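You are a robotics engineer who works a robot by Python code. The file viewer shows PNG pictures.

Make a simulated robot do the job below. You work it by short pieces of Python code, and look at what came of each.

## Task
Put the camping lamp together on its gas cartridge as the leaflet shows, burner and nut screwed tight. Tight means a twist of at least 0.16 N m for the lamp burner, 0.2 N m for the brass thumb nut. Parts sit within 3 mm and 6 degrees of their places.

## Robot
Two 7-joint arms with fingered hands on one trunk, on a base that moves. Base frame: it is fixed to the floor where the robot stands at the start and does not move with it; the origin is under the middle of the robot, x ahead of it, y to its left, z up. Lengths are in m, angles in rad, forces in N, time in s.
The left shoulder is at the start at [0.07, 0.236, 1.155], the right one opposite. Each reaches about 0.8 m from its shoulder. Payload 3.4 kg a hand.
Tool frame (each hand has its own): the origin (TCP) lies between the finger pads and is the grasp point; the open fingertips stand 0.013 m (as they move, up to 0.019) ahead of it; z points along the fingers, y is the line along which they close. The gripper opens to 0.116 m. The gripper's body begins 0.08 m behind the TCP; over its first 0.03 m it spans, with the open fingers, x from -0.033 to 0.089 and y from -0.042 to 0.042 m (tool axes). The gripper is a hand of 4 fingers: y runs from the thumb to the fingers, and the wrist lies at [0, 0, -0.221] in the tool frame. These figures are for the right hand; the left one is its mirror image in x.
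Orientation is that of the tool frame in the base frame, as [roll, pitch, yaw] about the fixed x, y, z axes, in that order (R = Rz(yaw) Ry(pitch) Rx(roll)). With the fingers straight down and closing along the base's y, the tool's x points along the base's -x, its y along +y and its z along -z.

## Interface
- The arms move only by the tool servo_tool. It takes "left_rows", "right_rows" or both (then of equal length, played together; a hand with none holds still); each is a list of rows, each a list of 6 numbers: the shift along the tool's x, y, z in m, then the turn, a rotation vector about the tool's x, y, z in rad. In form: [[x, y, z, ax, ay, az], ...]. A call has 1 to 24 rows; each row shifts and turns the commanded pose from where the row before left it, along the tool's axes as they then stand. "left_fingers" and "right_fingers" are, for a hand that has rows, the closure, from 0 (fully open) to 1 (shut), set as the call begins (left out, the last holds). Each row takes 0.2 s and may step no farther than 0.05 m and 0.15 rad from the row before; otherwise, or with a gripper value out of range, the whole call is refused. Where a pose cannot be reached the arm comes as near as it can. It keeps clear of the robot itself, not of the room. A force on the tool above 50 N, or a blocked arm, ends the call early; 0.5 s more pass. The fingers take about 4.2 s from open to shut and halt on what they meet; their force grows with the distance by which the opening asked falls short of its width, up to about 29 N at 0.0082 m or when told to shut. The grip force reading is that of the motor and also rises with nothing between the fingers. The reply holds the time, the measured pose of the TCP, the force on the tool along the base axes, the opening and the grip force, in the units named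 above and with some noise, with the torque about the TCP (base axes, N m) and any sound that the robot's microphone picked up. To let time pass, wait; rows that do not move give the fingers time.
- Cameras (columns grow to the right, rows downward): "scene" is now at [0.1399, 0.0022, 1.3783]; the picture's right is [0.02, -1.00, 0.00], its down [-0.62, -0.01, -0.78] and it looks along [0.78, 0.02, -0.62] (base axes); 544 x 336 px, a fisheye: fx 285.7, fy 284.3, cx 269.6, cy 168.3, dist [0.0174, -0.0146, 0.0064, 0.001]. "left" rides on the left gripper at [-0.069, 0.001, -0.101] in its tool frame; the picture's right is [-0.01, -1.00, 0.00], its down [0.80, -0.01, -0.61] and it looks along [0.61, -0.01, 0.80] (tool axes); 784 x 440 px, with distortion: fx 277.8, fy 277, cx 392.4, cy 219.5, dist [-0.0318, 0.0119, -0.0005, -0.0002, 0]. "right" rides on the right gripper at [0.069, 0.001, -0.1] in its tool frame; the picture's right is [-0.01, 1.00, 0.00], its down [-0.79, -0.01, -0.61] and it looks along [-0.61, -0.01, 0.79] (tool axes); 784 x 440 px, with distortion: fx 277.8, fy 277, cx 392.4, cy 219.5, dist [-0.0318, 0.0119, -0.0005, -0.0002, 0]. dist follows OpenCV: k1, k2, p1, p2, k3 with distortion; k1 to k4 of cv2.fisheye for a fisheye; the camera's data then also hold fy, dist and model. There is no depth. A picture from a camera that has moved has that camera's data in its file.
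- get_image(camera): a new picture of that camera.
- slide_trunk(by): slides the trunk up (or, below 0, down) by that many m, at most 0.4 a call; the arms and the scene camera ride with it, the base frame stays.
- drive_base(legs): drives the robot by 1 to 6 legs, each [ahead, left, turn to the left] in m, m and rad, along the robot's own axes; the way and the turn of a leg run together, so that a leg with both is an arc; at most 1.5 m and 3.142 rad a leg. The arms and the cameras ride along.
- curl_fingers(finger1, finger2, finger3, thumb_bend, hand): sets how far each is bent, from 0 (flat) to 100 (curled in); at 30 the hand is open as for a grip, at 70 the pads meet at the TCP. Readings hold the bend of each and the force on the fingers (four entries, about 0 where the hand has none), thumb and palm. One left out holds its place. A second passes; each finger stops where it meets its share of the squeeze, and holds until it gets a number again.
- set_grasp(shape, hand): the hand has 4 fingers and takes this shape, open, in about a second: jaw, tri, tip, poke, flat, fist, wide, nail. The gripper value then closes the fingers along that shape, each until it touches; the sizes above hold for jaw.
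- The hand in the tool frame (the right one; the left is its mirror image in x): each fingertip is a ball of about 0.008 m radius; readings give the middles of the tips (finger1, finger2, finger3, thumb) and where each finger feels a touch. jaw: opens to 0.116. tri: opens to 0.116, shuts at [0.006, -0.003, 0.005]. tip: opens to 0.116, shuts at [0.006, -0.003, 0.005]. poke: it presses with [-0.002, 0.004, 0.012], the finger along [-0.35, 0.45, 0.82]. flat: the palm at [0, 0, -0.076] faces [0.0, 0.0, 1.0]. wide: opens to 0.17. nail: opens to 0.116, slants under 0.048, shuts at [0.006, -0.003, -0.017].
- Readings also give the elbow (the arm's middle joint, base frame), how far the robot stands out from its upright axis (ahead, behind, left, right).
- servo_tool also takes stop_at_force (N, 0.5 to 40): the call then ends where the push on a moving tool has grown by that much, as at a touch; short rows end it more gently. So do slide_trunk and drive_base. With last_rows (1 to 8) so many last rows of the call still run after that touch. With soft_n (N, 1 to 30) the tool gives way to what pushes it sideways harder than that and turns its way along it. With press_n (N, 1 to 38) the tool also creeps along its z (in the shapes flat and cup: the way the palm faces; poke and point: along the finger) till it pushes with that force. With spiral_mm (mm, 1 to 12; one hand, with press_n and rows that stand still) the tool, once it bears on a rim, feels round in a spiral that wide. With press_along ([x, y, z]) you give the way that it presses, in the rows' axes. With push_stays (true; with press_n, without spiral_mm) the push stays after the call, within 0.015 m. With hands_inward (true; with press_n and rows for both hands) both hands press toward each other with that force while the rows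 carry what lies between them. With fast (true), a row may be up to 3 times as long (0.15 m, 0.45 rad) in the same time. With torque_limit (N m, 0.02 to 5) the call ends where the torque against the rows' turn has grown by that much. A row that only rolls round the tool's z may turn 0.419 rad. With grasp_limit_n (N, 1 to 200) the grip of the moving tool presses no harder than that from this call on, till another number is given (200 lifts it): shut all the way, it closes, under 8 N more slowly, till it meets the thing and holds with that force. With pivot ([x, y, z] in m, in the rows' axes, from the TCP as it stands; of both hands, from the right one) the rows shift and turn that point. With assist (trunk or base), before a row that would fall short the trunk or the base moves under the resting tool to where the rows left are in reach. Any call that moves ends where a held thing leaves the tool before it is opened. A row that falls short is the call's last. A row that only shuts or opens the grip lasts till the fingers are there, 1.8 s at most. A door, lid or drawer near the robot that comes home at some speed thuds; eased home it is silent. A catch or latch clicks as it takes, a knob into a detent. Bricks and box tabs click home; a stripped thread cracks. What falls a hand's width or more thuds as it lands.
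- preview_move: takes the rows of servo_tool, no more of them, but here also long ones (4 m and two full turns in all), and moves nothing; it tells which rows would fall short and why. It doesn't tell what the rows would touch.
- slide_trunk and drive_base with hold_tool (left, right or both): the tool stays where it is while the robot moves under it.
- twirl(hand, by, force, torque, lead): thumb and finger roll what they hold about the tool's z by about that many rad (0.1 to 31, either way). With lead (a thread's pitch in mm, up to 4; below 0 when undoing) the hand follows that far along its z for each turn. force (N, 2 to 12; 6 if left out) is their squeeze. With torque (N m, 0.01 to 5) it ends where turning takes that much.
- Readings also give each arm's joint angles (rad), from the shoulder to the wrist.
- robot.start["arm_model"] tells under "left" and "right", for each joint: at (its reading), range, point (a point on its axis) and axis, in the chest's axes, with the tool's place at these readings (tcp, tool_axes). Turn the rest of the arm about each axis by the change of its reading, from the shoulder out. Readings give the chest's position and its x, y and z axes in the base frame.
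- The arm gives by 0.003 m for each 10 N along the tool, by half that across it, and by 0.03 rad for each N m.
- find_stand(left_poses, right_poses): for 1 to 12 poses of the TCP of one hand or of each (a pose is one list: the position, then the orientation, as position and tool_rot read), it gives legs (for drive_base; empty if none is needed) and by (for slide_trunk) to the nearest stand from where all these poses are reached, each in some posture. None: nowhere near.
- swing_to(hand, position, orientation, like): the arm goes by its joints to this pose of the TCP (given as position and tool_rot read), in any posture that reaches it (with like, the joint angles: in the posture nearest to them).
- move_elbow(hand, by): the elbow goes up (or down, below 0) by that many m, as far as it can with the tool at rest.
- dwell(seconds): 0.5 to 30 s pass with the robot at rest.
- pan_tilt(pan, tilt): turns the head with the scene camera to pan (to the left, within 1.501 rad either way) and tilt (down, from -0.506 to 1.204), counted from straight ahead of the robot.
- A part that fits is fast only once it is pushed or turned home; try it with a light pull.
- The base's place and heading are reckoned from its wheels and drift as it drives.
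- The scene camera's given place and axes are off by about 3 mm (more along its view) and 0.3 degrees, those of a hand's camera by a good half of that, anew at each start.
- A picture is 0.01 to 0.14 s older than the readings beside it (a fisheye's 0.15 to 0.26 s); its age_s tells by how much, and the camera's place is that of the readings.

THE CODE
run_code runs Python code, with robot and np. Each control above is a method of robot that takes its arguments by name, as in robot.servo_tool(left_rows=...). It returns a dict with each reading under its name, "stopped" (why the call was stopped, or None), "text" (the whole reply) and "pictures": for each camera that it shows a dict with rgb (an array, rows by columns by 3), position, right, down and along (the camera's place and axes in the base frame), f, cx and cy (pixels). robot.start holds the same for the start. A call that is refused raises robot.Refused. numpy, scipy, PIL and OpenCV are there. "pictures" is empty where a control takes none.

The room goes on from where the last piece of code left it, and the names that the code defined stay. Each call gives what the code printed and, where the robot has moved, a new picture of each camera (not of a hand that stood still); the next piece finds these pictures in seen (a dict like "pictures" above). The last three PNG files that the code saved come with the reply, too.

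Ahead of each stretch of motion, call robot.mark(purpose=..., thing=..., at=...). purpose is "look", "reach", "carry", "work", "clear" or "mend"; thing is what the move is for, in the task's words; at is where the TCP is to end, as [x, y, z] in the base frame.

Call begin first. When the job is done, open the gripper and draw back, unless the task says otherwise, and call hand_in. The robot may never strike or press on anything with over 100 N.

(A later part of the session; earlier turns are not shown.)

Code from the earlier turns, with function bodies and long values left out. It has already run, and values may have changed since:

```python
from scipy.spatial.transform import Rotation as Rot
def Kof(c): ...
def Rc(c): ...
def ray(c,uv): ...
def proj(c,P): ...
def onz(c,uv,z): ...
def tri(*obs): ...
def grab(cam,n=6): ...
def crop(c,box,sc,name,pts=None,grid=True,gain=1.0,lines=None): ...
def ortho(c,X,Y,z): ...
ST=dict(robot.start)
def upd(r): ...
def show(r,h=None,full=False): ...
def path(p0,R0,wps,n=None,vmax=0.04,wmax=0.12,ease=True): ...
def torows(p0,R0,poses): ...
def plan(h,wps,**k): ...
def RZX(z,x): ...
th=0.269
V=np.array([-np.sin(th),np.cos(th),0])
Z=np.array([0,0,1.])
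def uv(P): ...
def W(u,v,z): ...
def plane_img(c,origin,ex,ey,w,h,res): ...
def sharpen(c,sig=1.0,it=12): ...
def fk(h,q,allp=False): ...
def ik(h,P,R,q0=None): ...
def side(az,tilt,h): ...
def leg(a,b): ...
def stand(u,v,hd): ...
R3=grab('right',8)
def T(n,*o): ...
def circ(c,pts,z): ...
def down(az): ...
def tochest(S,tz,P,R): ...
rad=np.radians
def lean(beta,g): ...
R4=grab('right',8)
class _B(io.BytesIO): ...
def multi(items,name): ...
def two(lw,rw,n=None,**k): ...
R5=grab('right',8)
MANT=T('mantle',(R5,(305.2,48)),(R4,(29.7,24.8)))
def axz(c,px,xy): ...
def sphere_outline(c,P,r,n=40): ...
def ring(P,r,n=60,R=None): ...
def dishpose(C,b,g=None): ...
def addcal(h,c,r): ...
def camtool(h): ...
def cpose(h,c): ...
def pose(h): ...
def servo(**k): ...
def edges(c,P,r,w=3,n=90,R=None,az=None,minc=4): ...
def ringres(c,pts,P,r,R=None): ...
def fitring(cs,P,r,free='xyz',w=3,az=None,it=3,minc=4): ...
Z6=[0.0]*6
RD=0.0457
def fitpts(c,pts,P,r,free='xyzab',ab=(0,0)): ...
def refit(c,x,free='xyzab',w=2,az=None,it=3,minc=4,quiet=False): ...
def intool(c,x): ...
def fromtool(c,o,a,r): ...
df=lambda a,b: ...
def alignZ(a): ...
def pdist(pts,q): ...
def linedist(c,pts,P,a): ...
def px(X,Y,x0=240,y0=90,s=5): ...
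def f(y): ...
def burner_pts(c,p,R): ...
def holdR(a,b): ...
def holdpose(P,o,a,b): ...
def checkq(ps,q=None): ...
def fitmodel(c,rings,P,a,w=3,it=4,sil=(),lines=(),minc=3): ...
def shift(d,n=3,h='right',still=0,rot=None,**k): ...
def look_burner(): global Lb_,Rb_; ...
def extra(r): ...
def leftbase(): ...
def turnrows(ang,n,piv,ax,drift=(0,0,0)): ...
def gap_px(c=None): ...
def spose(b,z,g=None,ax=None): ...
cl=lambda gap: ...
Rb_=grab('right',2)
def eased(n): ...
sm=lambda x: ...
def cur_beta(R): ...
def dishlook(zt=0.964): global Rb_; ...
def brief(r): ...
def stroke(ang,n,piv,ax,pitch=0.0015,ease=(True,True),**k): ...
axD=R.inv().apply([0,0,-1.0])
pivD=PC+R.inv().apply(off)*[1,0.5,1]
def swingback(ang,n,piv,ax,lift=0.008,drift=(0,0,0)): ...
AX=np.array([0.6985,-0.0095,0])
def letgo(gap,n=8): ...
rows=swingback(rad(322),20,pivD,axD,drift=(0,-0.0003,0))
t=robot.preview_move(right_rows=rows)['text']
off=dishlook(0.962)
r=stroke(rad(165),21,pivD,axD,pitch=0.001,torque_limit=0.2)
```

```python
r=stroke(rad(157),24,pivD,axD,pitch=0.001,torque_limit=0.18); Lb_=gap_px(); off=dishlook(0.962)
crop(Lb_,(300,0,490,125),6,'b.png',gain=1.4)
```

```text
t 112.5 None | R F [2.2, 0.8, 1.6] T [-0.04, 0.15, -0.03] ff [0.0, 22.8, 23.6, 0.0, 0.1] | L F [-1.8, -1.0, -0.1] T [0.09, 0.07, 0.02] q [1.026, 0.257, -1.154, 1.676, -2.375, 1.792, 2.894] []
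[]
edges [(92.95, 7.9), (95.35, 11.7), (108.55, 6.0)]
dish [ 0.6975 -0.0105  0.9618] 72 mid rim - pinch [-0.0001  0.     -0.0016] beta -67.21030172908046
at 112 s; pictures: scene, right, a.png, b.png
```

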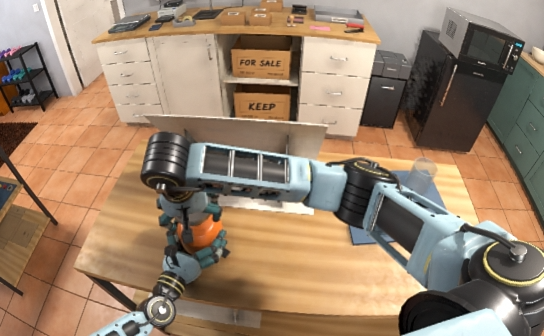

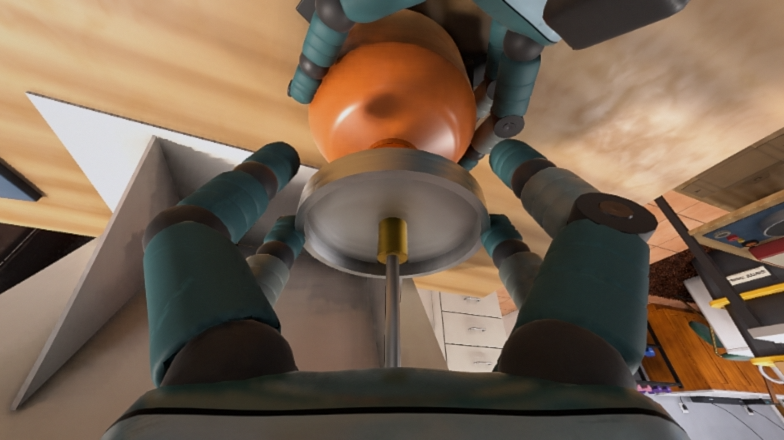

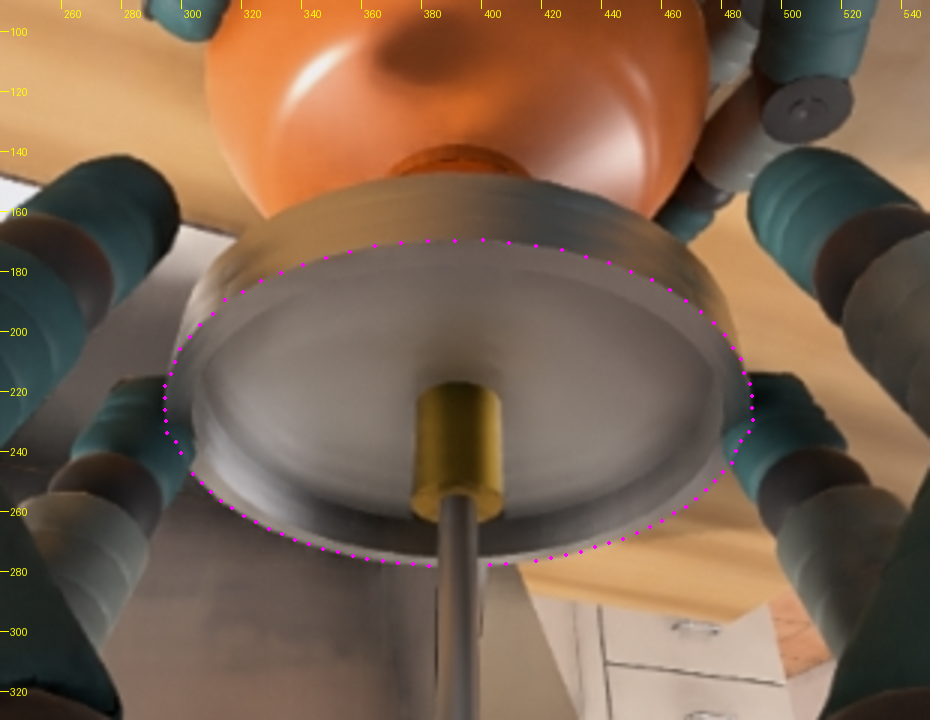

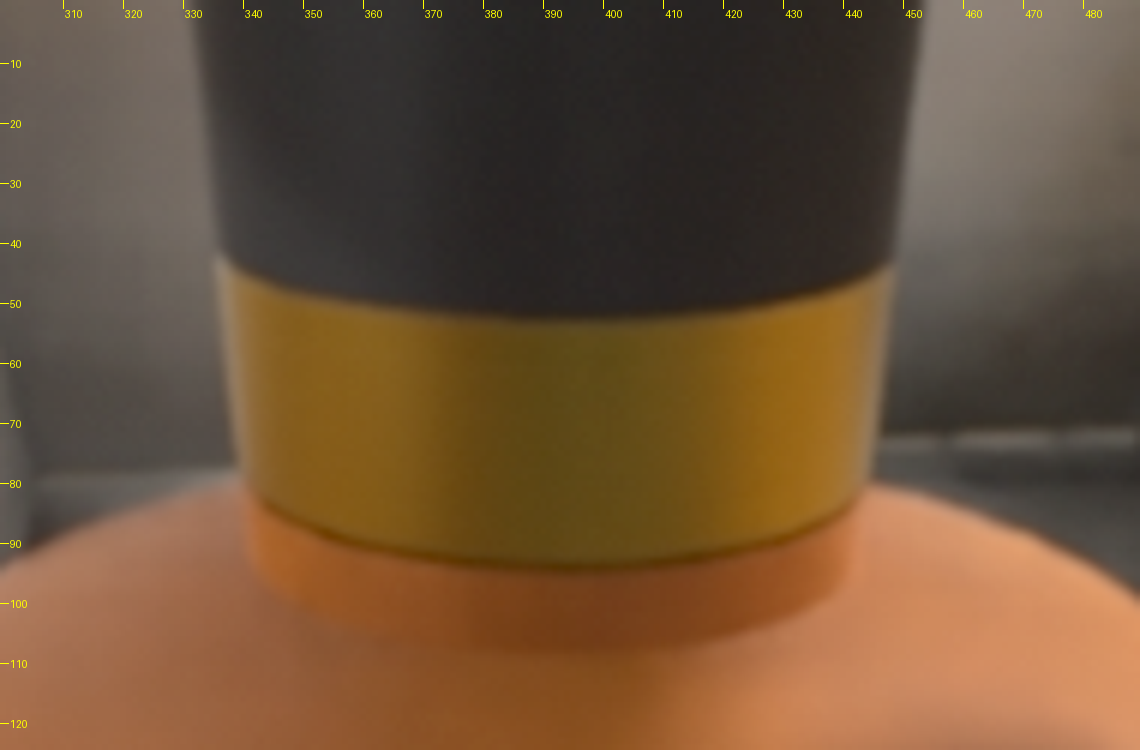

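```python
r=letgo(0.104,9)
assert max(r['right_finger forces'])<0.5
rows=swingback(rad(185),13,pivD,axD,drift=(0.0008,0.0012,-0.0005))
t=robot.preview_move(right_rows=rows)['text']; assert t.startswith('every'),t
r=servo(right_rows=rows,fast=True); brief(r)
off=dishlook(0.961)
assert np.linalg.norm(off)<0.005
r=shift(off*0.7,1,still=7,right_fingers=cl(0.078)); brief(r)
def axtorque(r,ax=None):
    ax=AX if ax is None else ax; o=[]
    for h in('right','left'):
        F=np.array(r.get(h+'_mean force',r[h+'_contact_force'])); d=np.array(r[h+'_position'])-ax
        o.append(round(float(r[h+'_wrist_torque'][2]+d[0]*F[1]-d[1]*F[0]),3))
    return o
print(axtorque(r))
r=stroke(rad(110),24,pivD,axD,pitch=0.001,torque_limit=0.2); print(axtorque(r)); Lb_=gap_px(); off=dishlook(0.961)
```

```text
open 115.3 0.1039 [0.0, 0.0, 0.0, 0.0, 0.0, 0.0] [2.05, -0.1, 4.01] [-0.01, 0.02, -0.01]
t 118.5 None | R F [0.2, 0.4, 0.1] T [-0.01, 0.03, -0.01] ff [0.0, 0.1, 0.0, 0.0, 0.1] | L F [-1.3, 0.1, -0.1] T [0.08, 0.07, 0.06] q [1.363, -0.021, -1.328, 0.693, -1.696, 1.768, -0.777] []
dish [ 0.6984 -0.0082  0.9612] 82 mid rim - pinch [ 0.0006  0.0024 -0.0007] beta 117.21613910080283
t 120.6 None | R F [0.56, -0.47, -0.44] T [0.0, 0.05, 0.04] ff [0.0, 4.5, 4.9, 0.0, 0.1] | L F [-1.0, 0.32, 0.09] T [0.07, 0.08, 0.09] q [1.365, -0.019, -1.328, 0.693, -1.696, 1.766, -0.778] []
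[0.037, 0.087]
t 125.5 stopped in row 21 (right hand): the torque grew by the amount asked; the commanded pose is now the measured one | R F [1.3, -1.6, 0.7] T [-0.02, -0.04, -0.19] ff [0.0, 18.1, 16.0, 0.0, 0.0] | L F [-0.7, 0.9, 0.6] T [0.04, 0.02, 0.15] q [1.124, 0.466, -1.157, 1.545, -1.854, 1.501, 1.093] []
['stopped in row 21 (right hand): the torque grew by the amount asked; the commanded pose is now the measured one']
[-0.232, 0.15]
edges [(93.4, 4.6), (95.6, 7.6), (108.6, 6.3)]
dish [ 0.6984 -0.0089  0.9614] 71 mid rim - pinch [ 0.001  -0.0009 -0.0014] beta 24.994435917902504
at 125 s; pictures: scene, right, a.png
```

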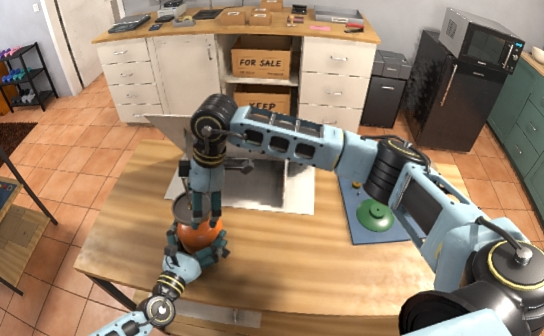

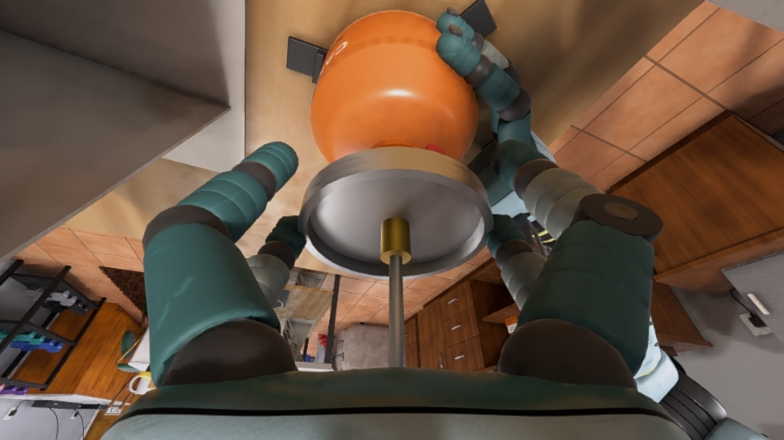

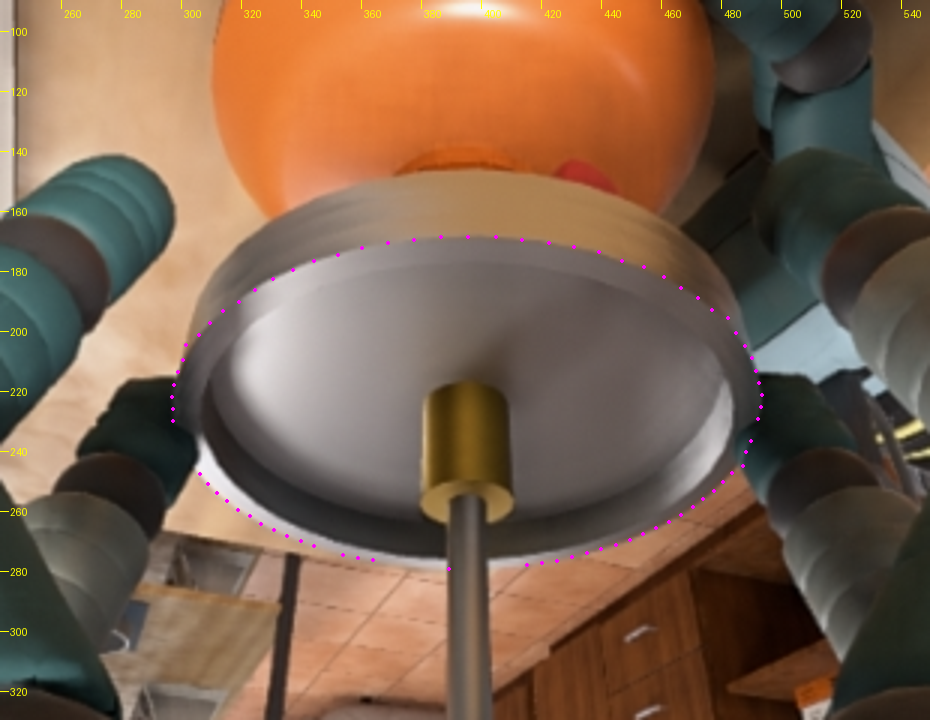

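```python
def nudge(deg,piv,ax,still=2):
    rows=[[0,0,0]+[float(v) for v in ax*rad(deg)/2]]*2+[Z6]*still
    r=servo(right_rows=rows,pivot=[float(v) for v in piv]); tq=axtorque(r)
    print('beta %.1f'%cur_beta(pose('right')[1]),'torque',tq,r['right_wrist_torque'],r.get('right_mean force'),r['right_finger forces'][:5],[l for l in r['text'].split('\n') if not l.startswith(('left','right','chest','trunk','robot','stands','head','time_s'))]); return r,tq
for i in range(6):
    r,tq=nudge(2.0,pivD,axD)
    if tq[0]>0.3: break
off=dishlook(0.961)
```

```text
beta 23.8 torque [0.206, -0.031] [-0.09, -0.03, 0.24] [0.59, -1.69, 1.14] [0.1, 20.4, 18.3, 0.1, 0.0] []
beta 22.1 torque [0.269, -0.159] [-0.04, 0.03, 0.31] [1.94, -1.12, 1.77] [0.0, 22.4, 20.2, 0.0, 0.0] []
beta 20.0 torque [0.293, -0.201] [-0.17, -0.05, 0.36] [3.28, -1.6, 2.53] [0.1, 24.4, 20.7, 0.1, 0.1] []
beta 17.9 torque [0.279, -0.191] [-0.03, -0.01, 0.28] [0.65, 0.46, 1.32] [0.0, 22.5, 23.0, 0.0, 0.0] []
beta 15.9 torque [0.302, -0.185] [-0.06, 0.03, 0.33] [0.41, -1.38, 2.02] [0.1, 23.8, 22.5, 0.1, 0.0] []
dish [ 0.6984 -0.0106  0.9605] 65 mid rim - pinch [ 0.0007 -0.0009 -0.0014] beta 15.915053465378598
at 131 s; pictures: scene, right, a.png
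```

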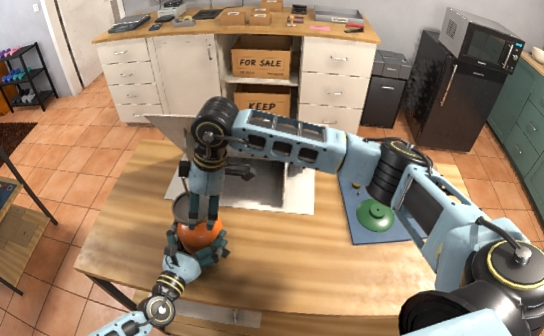

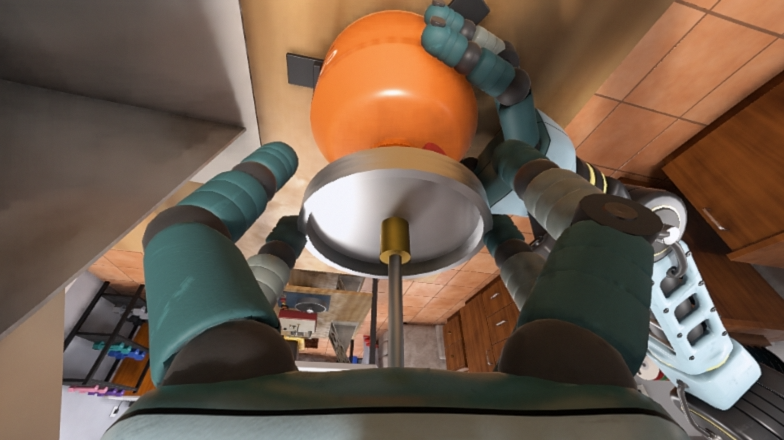

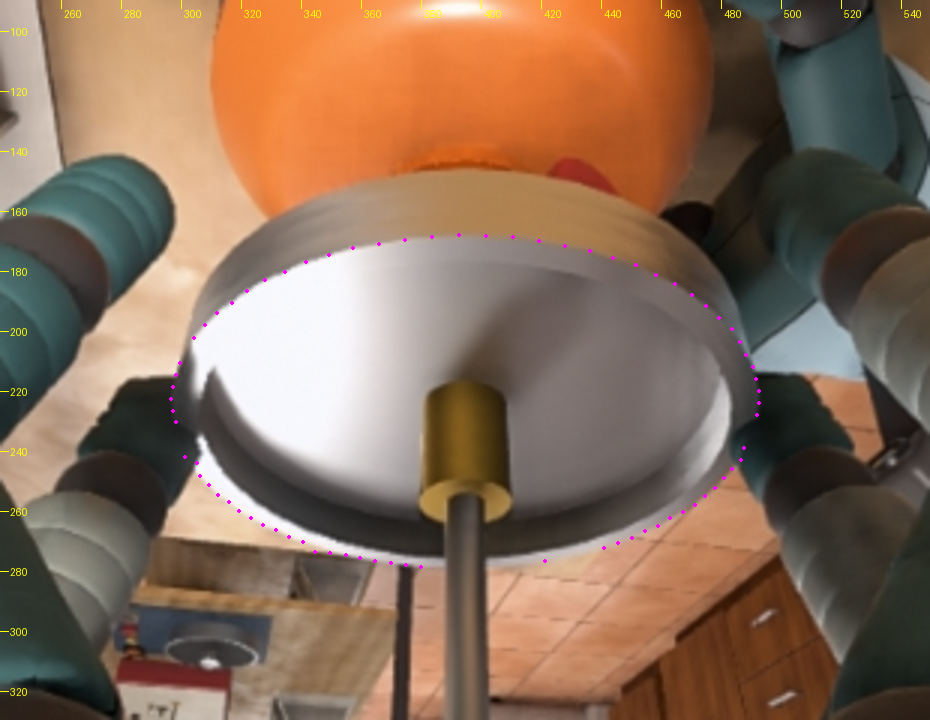

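```python
print(ST['right_grip_force'],ST['right_finger_gap'])
d=uv(onz(Rb_,(287,69),0.823))-uv(AX); print('foot azimuth',np.degrees(np.arctan2(d[1],d[0])))
robot.mark(purpose="clear",thing="lamp burner",at=W(0.45,0.17,0.97).tolist())
r=letgo(0.104,9)
assert max(r['right_finger forces'])<0.5
off=dishlook(0.961); R11=Rb_
FP=np.array([0.019,0,0.005])
def fpose(P,b): R=down(th+rad(b)); return (np.array(P)-R.apply(FP),R)
p,R=pose('right'); e=np.array([np.cos(th+rad(16)),np.sin(th+rad(16)),0])
wps=[(p+0.06*e+[0,0,0.008],R),(W(0.63,0.175,0.975),lean(th+rad(12),rad(8))),fpose([MANT[0],MANT[1],0.93],10)]
rows=plan('right',wps,n=18); t=robot.preview_move(right_rows=rows)['text']; assert t.startswith('every'),t
robot.mark(purpose="reach",thing="mantle",at=fpose([MANT[0],MANT[1],0.853],10)[0].tolist())
r=servo(right_rows=rows); brief(r)
R12=grab('right',4); q=proj(R12,MANT); print(q); crop(R12,(int(q[0])-50,max(0,int(q[1])-65),int(q[0])+50,int(q[1])+35),10,'a.png',pts=q)
```

```text
0.0 0.0787
foot azimuth 93.09824852028906
open 133.5 0.1034 [0.0, 0.0, 0.1, 0.0, 0.0, 0.0] [1.07, -0.35, 4.51] [-0.01, -0.04, -0.01]
dish [ 0.6995 -0.0091  0.9619] 74 mid rim - pinch [ 0.0012 -0.0015 -0.0002] beta 15.471890771288884
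t 137.6 None | R F [-0.6, 0.9, 0.5] T [-0.03, -0.01, -0.01] ff [0.1, 0.0, 0.0, 0.0, 0.0] | L F [-1.2, -0.8, 0.5] T [0.1, 0.03, 0.05] q [0.754, 1.606, -0.997, 1.588, -1.545, 1.321, 0.374] []
[394.3427 111.9433]
at 138 s; pictures: scene, right, a.png
```

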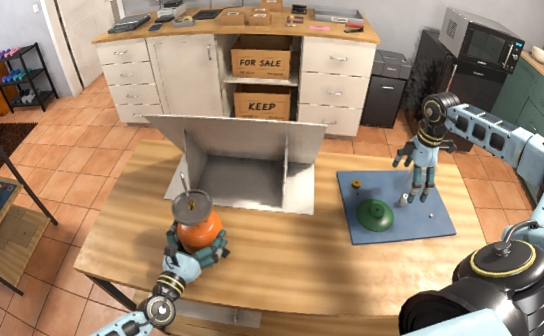

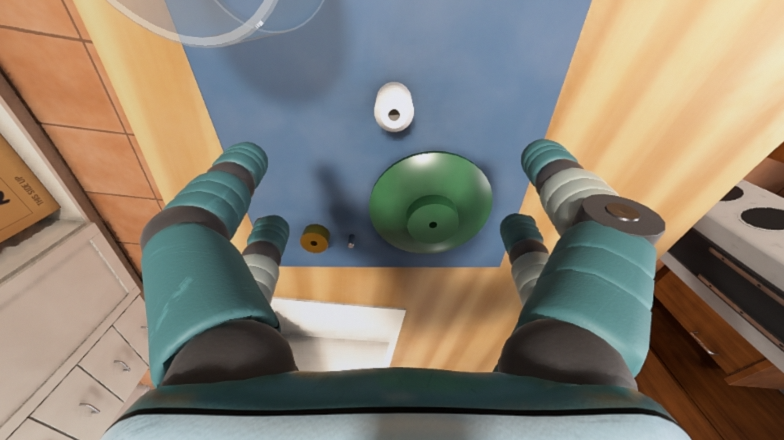

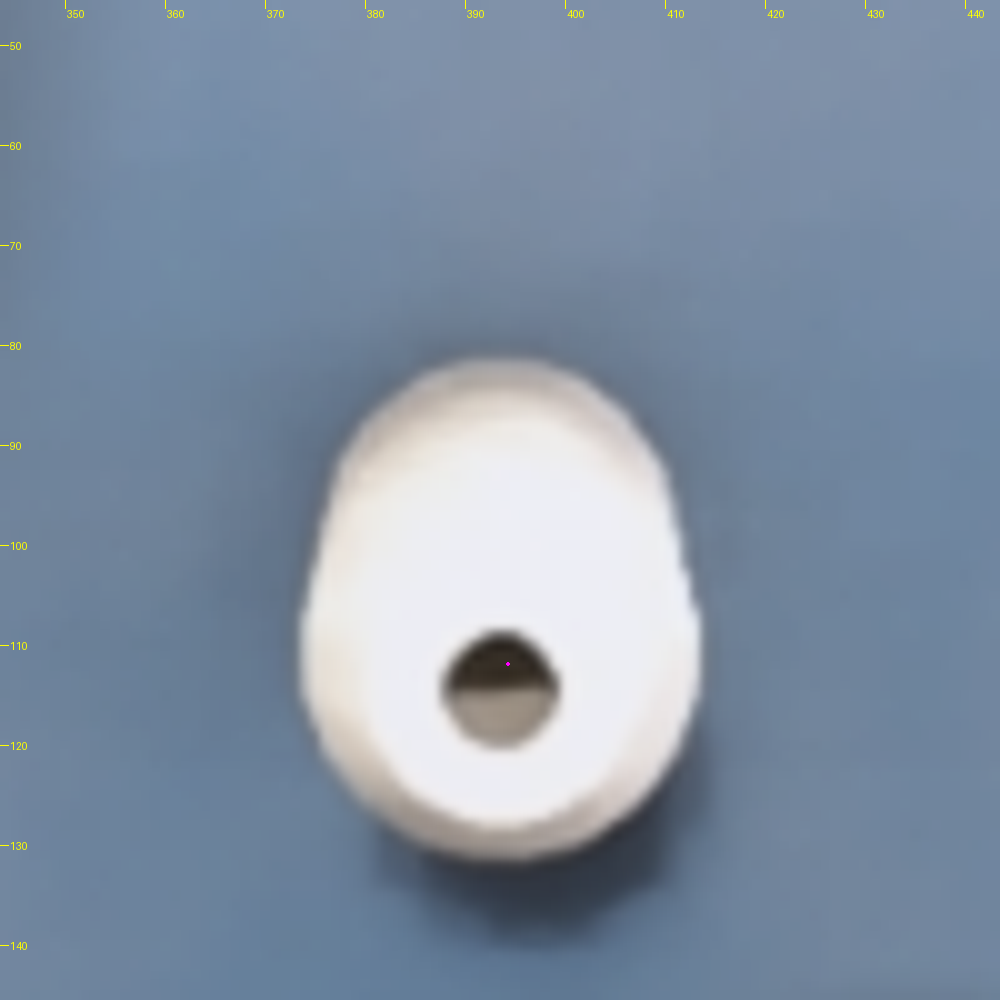

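```python
M1=T('mantle',(R12,(393.6,114.4)),(R5,(305.2,48)),(R4,(29.7,24.8)))
crop(R12,(290,140,500,265),7,'a.png')
HOOD=T('hood',(R12,(432.7,224.7)),(R5,(238.5,98.4)),(R4,(135.3,31.8)))
NUT=T('nut',(R12,(313.7,242.8)),(R4,(178.4,127.2)))
T('matNL',(R12,(502.5,266.5)),(R5,(224,165.5)),(R3,(265,110.5)))
M1=onz(R12,(393.6,114.4),M1[2]); print(M1)
print('hole',circ(R12,[(387.7,114.4),(399.5,114.4),(393.6,108.4),(393.6,120.4)],M1[2]))
print('r',linedist(R12,[(373.4,110),(413.6,110),(375,100),(411.5,100)],M1,Z))
for dz in (0.003,0.005): print(circ(R12,[(373.4,112),(377,123),(385,130),(394,131.7),(403,129.3),(410,122),(413.6,112)],M1[2]-dz))
for z in (0.828,0.832,0.836): print(circ(R12,[(377.3,92),(383,84.5),(393.5,81),(403,84),(409.5,92)],z))
gt=[(82,1),(120,21),(160,38),(200,47.5),(240,41),(268,20),(279,2)]
for z in (0.905,0.91,0.915): print('glass top',circ(R12,gt,z))
print('glass bot',circ(R12,[(214,4),(240,24),(275,33),(305,24),(323,3)],0.8275))
crop(R12,(70,0,340,60),5,'b.png')
```

```text
mantle [1.1557 0.2976 0.866 ] [0.8587 0.324  0.866 ] [0.0008, 0.0008, 0.0011]
hood [1.0854 0.2289 0.8554] [0.7727 0.2765 0.8554] [0.001, 0.0009, 0.0011]
nut [1.012  0.3117 0.8443] [0.7239 0.3759 0.8443] [0.001, 0.001]
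matNL [1.0489 0.1199 0.8288] [0.7085 0.1811 0.8288] [0.0022, 0.0026, 0.0007]
[1.1549 0.2976 0.866 ]
hole (array([1.1548, 0.2975, 0.866 ]), 0.0035, 0.0)
r [-0.0122  0.0121 -0.0125  0.012 ]
(array([1.1552, 0.2979, 0.863 ]), 0.0121, 0.0001)
(array([1.1547, 0.2976, 0.861 ]), 0.0122, 0.0001)
(array([1.1535, 0.2971, 0.828 ]), 0.0125, 0.0)
(array([1.1544, 0.2975, 0.832 ]), 0.0122, 0.0)
(array([1.1554, 0.2979, 0.836 ]), 0.012, 0.0)
glass top (array([1.206 , 0.4078, 0.905 ]), 0.0537, 0.0007)
glass top (array([1.2058, 0.4044, 0.91  ]), 0.0517, 0.0007)
glass top (array([1.2056, 0.401 , 0.915 ]), 0.0496, 0.0006)
glass bot (array([1.1978, 0.4001, 0.8275]), 0.0433, 0.0001)
at 138 s; pictures: a.png, b.png
```

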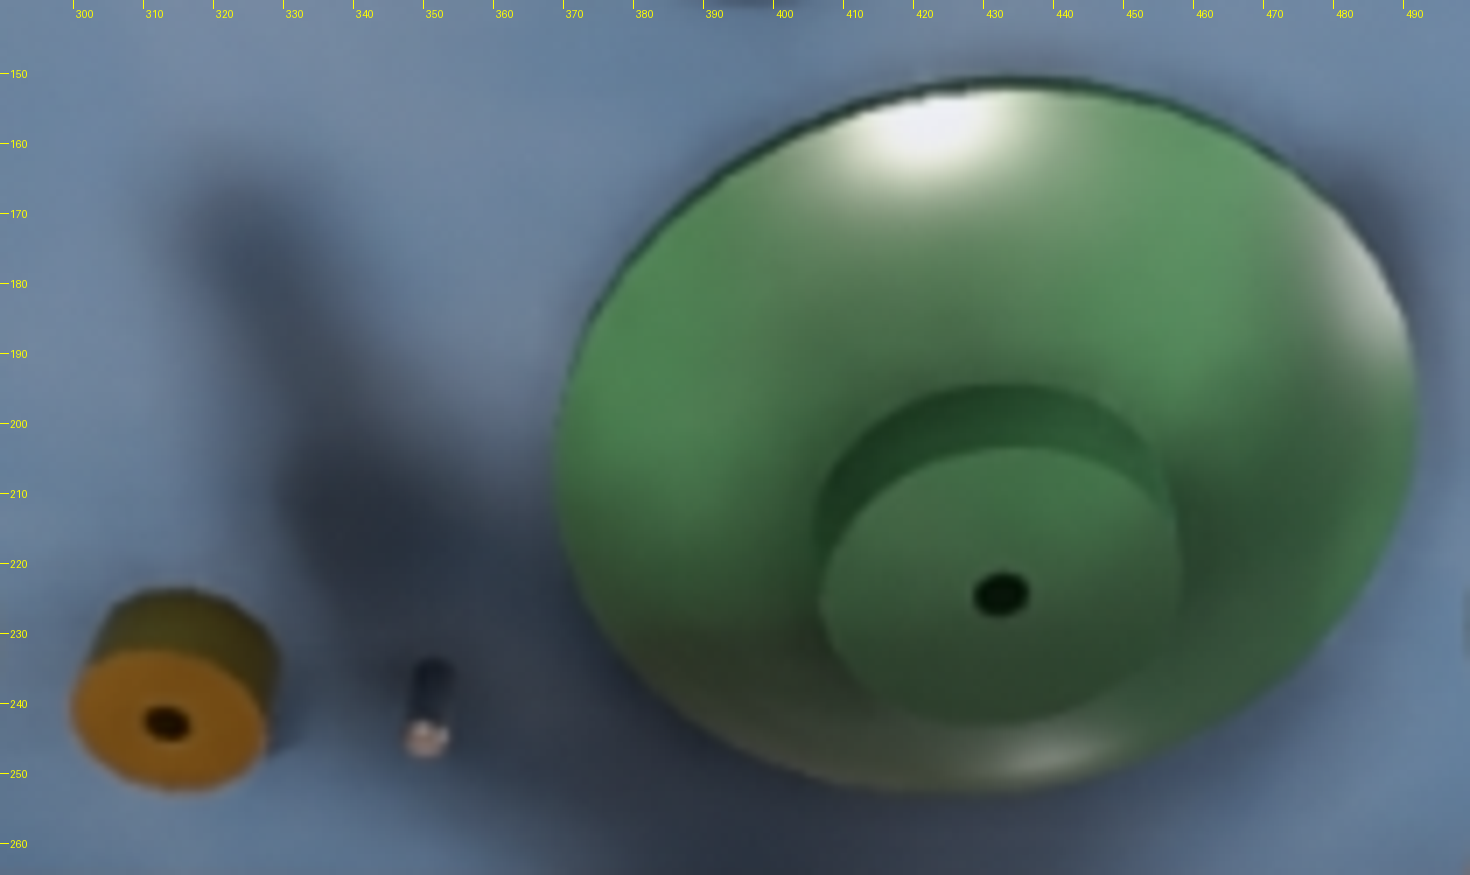

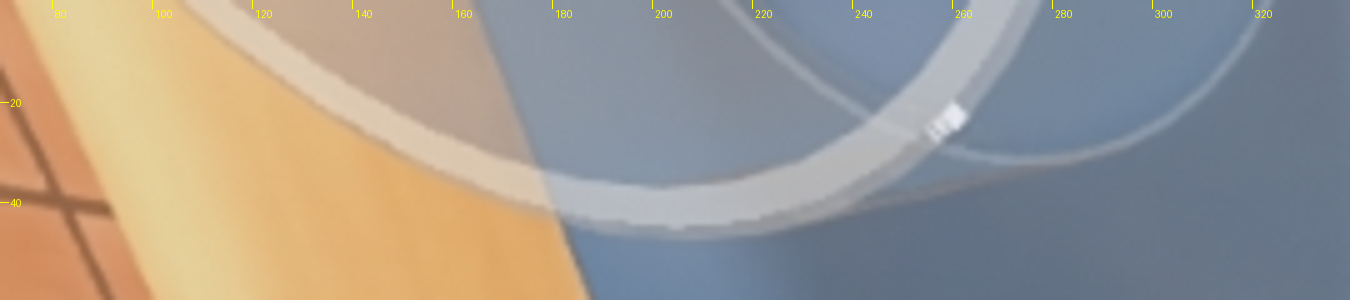

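```python
MANT=np.array([1.1549,0.2976,0.866])
rows=plan('right',[fpose([MANT[0],MANT[1],0.853],10)],n=11)
r=servo(right_rows=rows,right_fingers=cl(0.038),grasp_limit_n=3); brief(r); print(r['right_finger_gap'],r['right_fingertips'])
R13=grab('right',3); p,R=cpose('right',R13); print(p+R.apply(FP)-[MANT[0],MANT[1],0.853],np.degrees(R.apply([0,0,1])[:2]))
def mant_pts(c,P,a=Z):
    Q=alignZ(a); return proj(c,np.vstack([ring(P,0.0035,20,Q),ring(P-0.0045*a,0.0121,50,Q),ring(P-0.0325*a,0.0121,50,Q)]))
crop(R13,(320,100,470,230),8,'a.png',pts=mant_pts(R13,MANT))
```

```text
t 140.9 None | R F [0.0, 0.3, 0.0] T [0.0, 0.0, 0.01] ff [0.0, 0.0, 0.0, 0.0, 0.1] | L F [0.3, -0.4, -1.0] T [0.09, 0.02, 0.06] q [0.656, 1.501, -1.068, 1.508, -1.609, 1.155, 0.387] []
0.0391 [[0.0189, 0.027, 0.0058], [-0.0185, 0.0271, 0.0035], [-0.0189, -0.0267, 0.0039], [0.017, -0.0266, 0.0041]]
[-0.0005 -0.0038 -0.0011] [0.2804 0.0402]
at 141 s; pictures: scene, right, a.png
```

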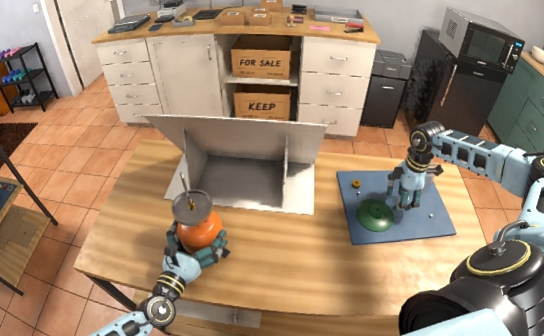

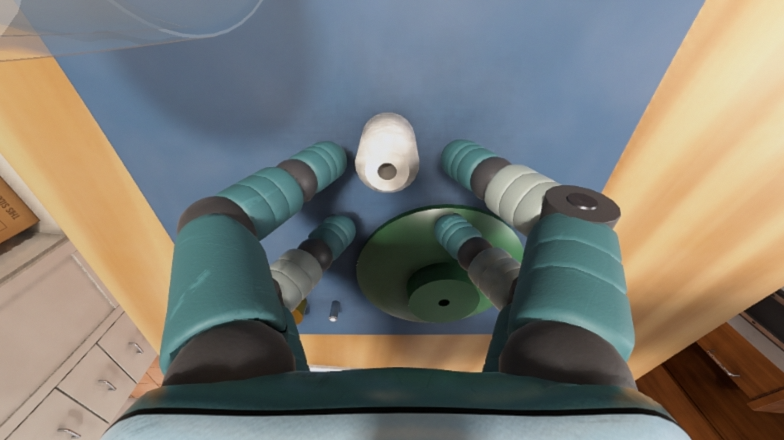

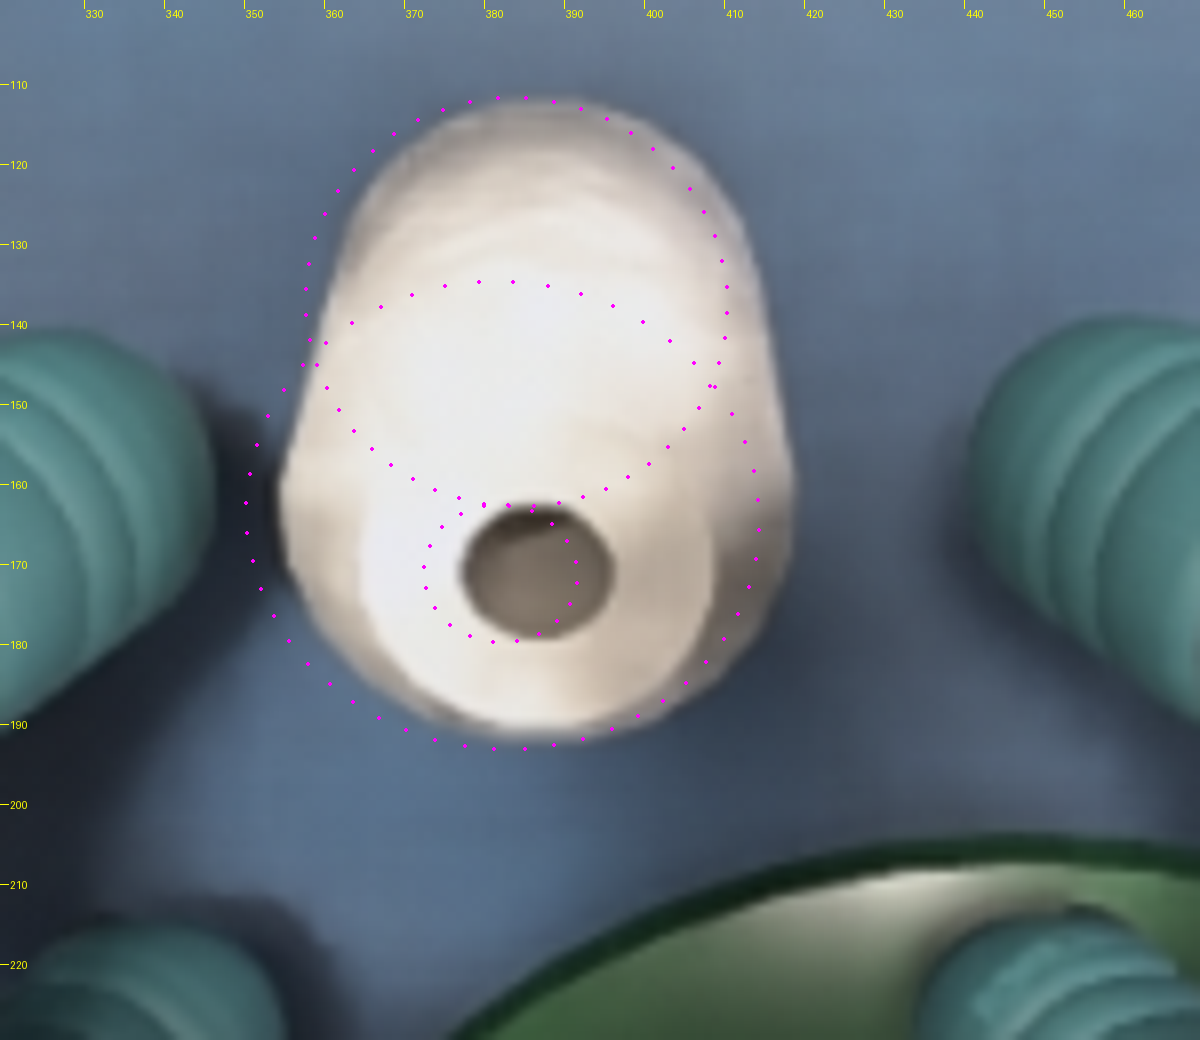

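```python
M=onz(R13,(386.6,170.8),0.866); d=M-(p+R.apply(FP)); d[2]=0; print(R.inv().apply(d))
r=shift(d*0.9,2,still=1); R13=grab('right',2); p,R=cpose('right',R13)
xm,e=refit(R13,np.r_[M,0.0035,0,0],'xy',4); print(R.inv().apply(xm[:3]-p))
assert np.linalg.norm((R.inv().apply(xm[:3]-p)-FP)[:2])<0.0016
r=servo(right_rows=[Z6]*8,right_fingers=1.0,grasp_limit_n=3); brief(r); print(r['right_finger_gap'],r['right_grip_force'],r['right_fingertips'],r.get('right_touch'))
R14=grab('right',3); crop(R14,(320,100,470,230),8,'a.png',pts=mant_pts(R14,xm[:3]))
```

```text
[ 0.0023 -0.0016  0.    ]
ring [1.1568 0.2964 0.866 ] r 0.0035 tilt [0. 0.] n 90 med 0.29
[ 0.0199 -0.0004 -0.0109]
t 144.6 None | R F [0.07, 0.05, -0.14] T [-0.01, -0.02, 0.06] ff [2.0, 0.1, 0.0, 0.0, 2.1] | L F [-0.68, -1.08, 0.03] T [0.07, 0.02, 0.02] q [0.654, 1.496, -1.068, 1.494, -1.606, 1.155, 0.375] []
0.0189 2.8 [[0.0186, 0.017, 0.0038], [-0.0193, 0.0102, 0.0031], [-0.0195, -0.0107, 0.0027], [0.0178, -0.019, 0.0037]] [[0.0184, 0.0097, 0.0046], None, None, [0.019, -0.0133, 0.0039]]
at 145 s; pictures: scene, right, a.png
```

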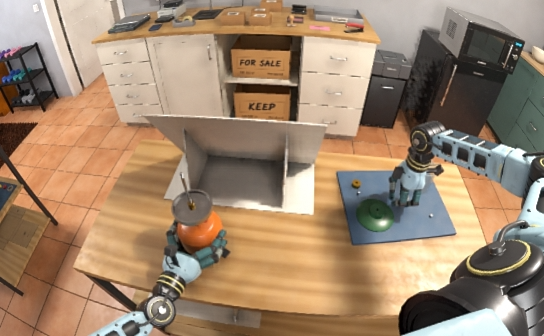

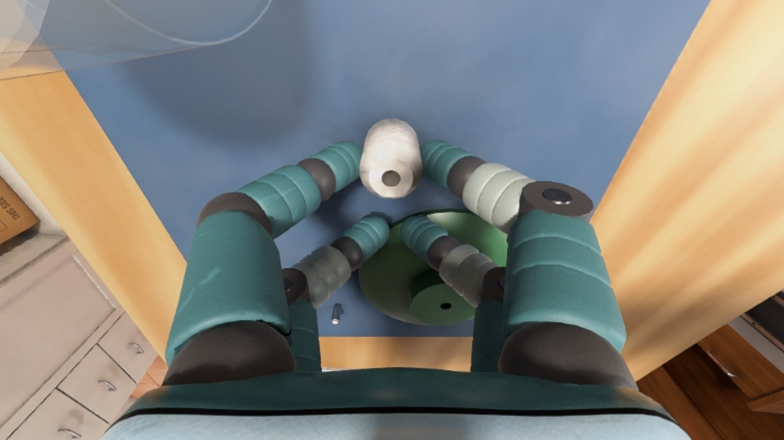

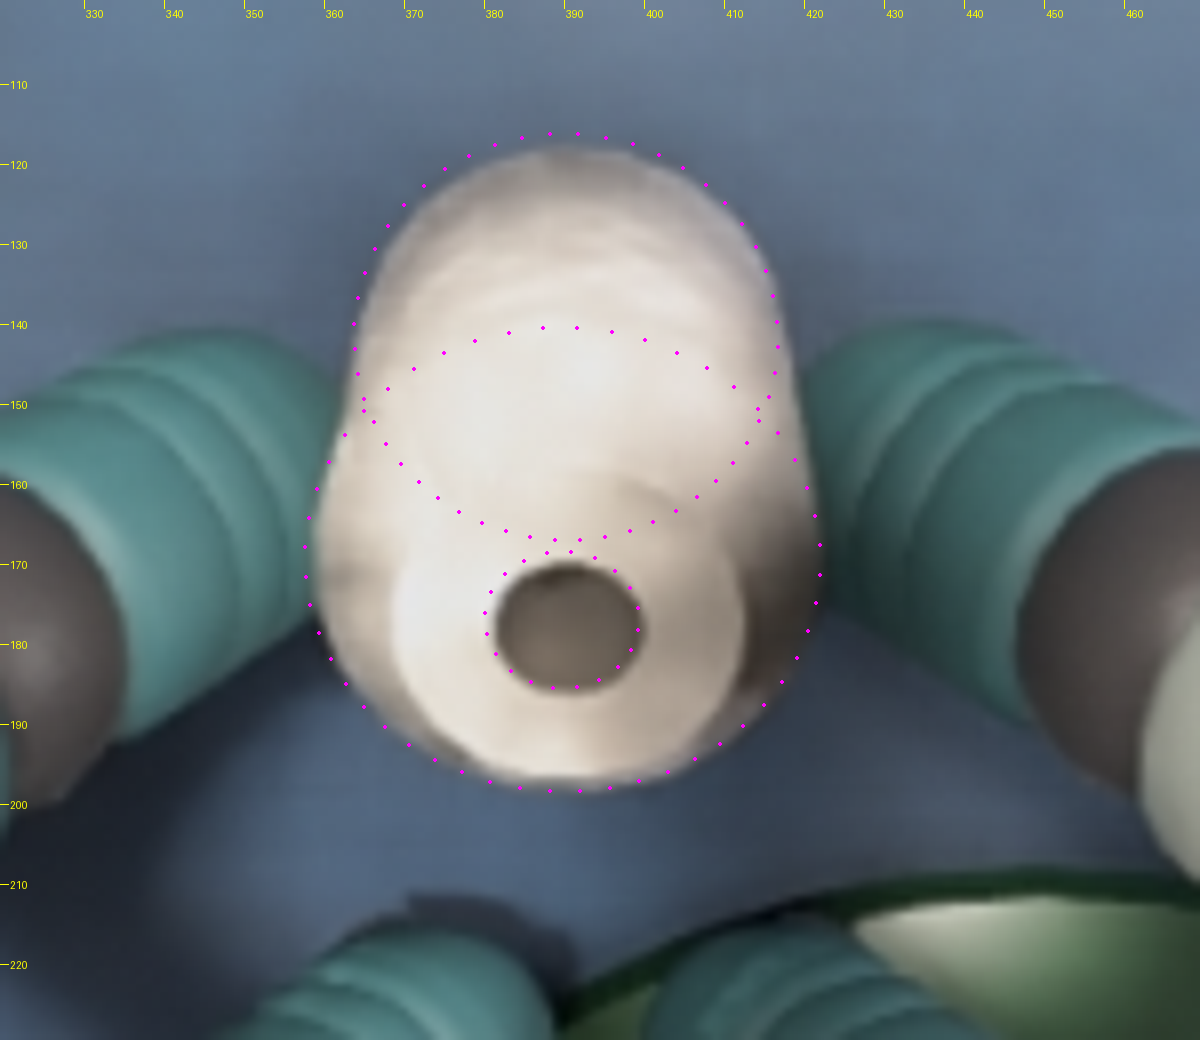

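```python
p,R=cpose('right',R14)
x1,e=refit(R14,xm,'xyr',3)
x2,e=refit(R14,np.r_[x1[:2],0.8615,0.012,0,0],'zr',3,az=(85,180))
x3,e=refit(R14,np.r_[x1[:2],0.835,0.012,0,0],'zr',3,az=(0,72))
MR=[(0,x1[3],(0,180)),(x2[2]-0.866,x2[3],(85,180)),(x3[2]-0.866,x3[3],(0,72))]
oM=R.inv().apply(x1[:3]-p); aM=R.inv().apply(Z); print(oM,aM)
ROD=np.array([0.699,-0.009,1.0635]); HM=0.037
tgt=(ROD+[0,0,0.043+HM]-down(th+rad(10)).apply(oM),down(th+rad(10)))
wps=[(p+[0,0,0.05],R),(p+0.25*(tgt[0]-p)*[1,1,0]+[0,0,0.19]-0.06*V,R),(p+0.6*(tgt[0]-p)*[1,1,0]+[0,0,0.275]-0.06*V,tgt[1]),tgt]
rows=plan('right',wps,n=22); t=robot.preview_move(right_rows=rows)['text']; assert t.startswith('every'),t
robot.mark(purpose="carry",thing="mantle",at=[float(tgt[0][0]),float(tgt[0][1]),0.997])
r=servo(right_rows=rows); brief(r); print(r['right_finger_gap'],r['right_grip_force'])
R15=grab('right',3); p,R=cpose('right',R15)
P,a,E=fitmodel(R15,MR,p+R.apply(oM),R.apply(aM)); print(R.inv().apply(P-p),R.inv().apply(a))
crop(R15,(320,30,470,210),7,'a.png',pts=np.vstack([proj(R15,ROD),proj(R15,ring([0.699,-0.009,0.9615],RD))]+E))
```

```text
ring [1.1565 0.296  0.866 ] r 0.0034 tilt [0. 0.] n 90 med 0.10
ring [1.1565 0.296  0.8608] r 0.0120 tilt [0. 0.] n 44 med 0.20
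ring [1.1565 0.296  0.8345] r 0.0121 tilt [0. 0.] n 36 med 0.19
[ 0.0192 -0.0001 -0.0108] [ 0.0023  0.0006 -1.    ]
t 150.0 None | R F [0.1, 0.3, -0.3] T [0.0, -0.03, -0.01] ff [2.4, 0.0, 0.0, 0.0, 2.5] | L F [1.3, 1.2, -0.1] T [0.12, 0.04, 0.01] q [1.782, 0.131, -1.47, 1.124, -1.435, 1.777, 1.412] []
0.0182 2.8
model [ 0.6962 -0.0082  1.1429] tilt [ 0.07 -0.53] [90, 41, 36] med 0.10
[ 0.0191 -0.     -0.0105] [ 0.0009  0.0117 -0.9999]
at 150 s; pictures: scene, right, a.png
```

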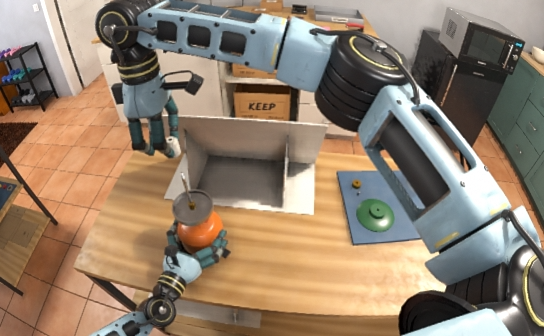

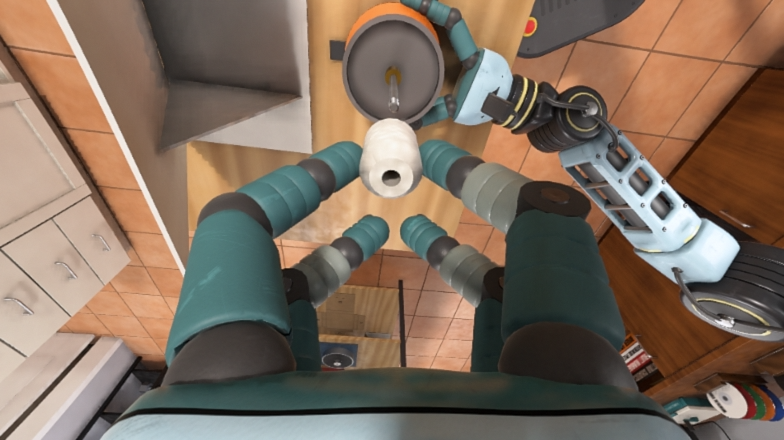

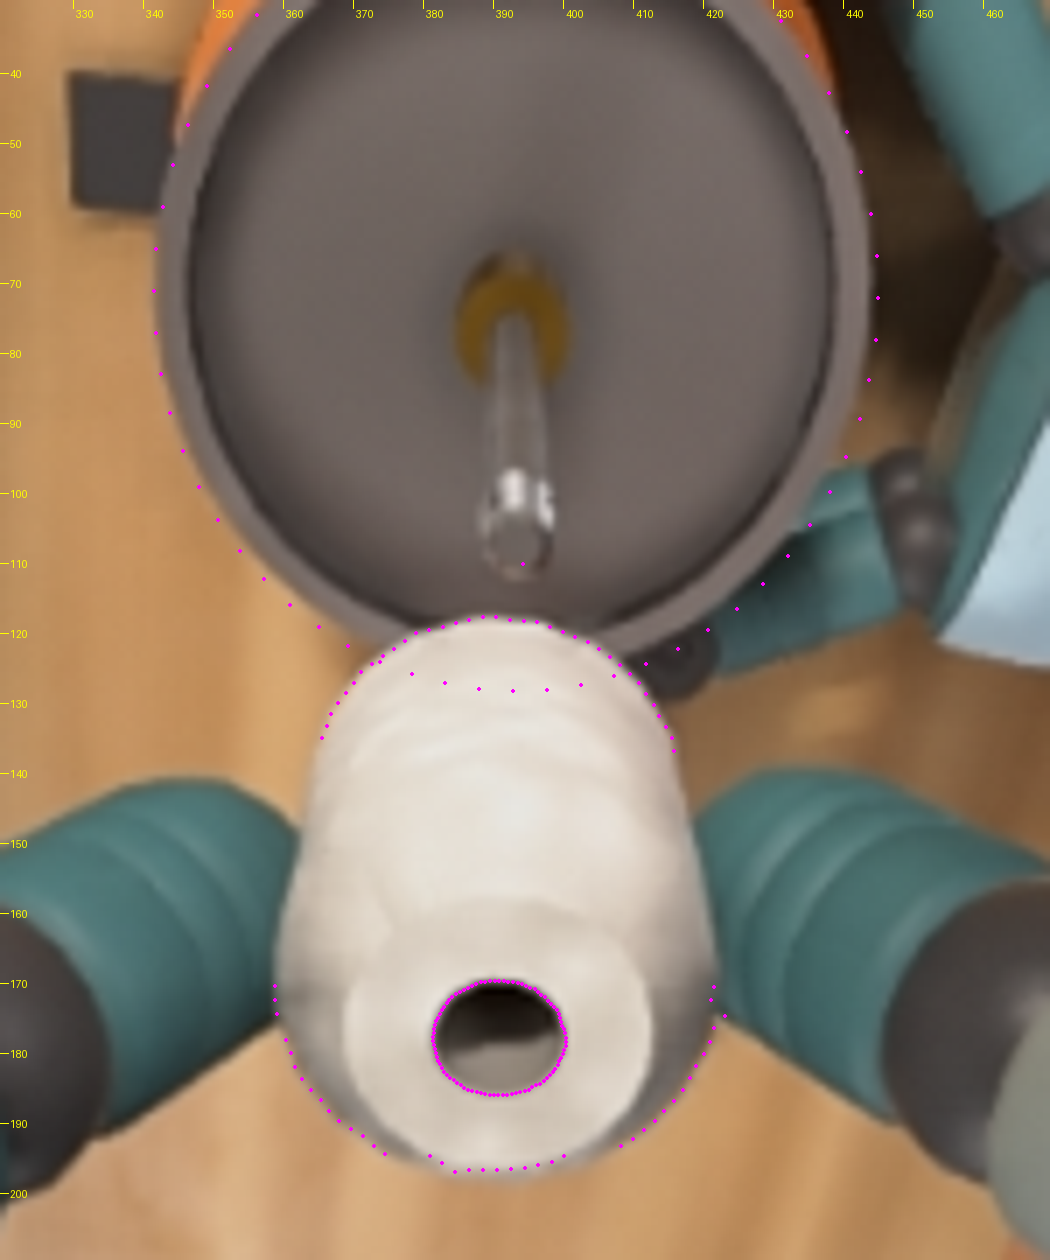

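```python
def dishfit(c,zt=0.9615,rin=0.0412,quiet=False):
    best=None
    for dx in (-0.003,0,0.003):
      for dy in (-0.003,0,0.003):
        try:
            x,e=refit(c,np.r_[0.6995+dx,-0.009+dy,zt,rin,0,0],'xy',2,quiet=True,minc=3); x,e=refit(c,x,'xyr',1.5,quiet=True,minc=3); n=(np.abs(ringres(c,e,x[:3],x[3]))<0.3).sum()
            if best is None or n>best[0]: best=(n,x,e)
        except Exception: pass
    if not quiet: print('dish',best[1][:4],best[0])
    return best[1],best[2]
xi,e=dishfit(R15); xo,e2=dishfit(R15,rin=0.0452)
print('rod tip',onz(R15,(393.3,107.3),1.0635),'height if on axis',axz(R15,(393.3,107.3),xi))
print('tube',axz(R15,(392.7,77),xi))
S15=grab('scene',10); crop(S15,(155,125,220,235),10,'b.png',pts=np.vstack([proj(S15,[xi[0],xi[1],z]) for z in (0.9615,0.9705,1.0635)]+[proj(S15,P),proj(S15,P-HM*a)]+[proj(S15,ring(xi[:3],RD))]))
bot=P-HM*a; print(bot)
```

```text
dish [ 0.7002 -0.0079  0.9615  0.0409] 79
dish [ 0.7002 -0.008   0.9615  0.045 ] 72
rod tip [ 0.7002 -0.0079  1.0635] height if on axis [ 0.7002 -0.0079  1.0634]
tube [ 0.7002 -0.0079  0.9685]
[ 0.6962 -0.0078  1.1059]
at 150 s; pictures: b.png
```

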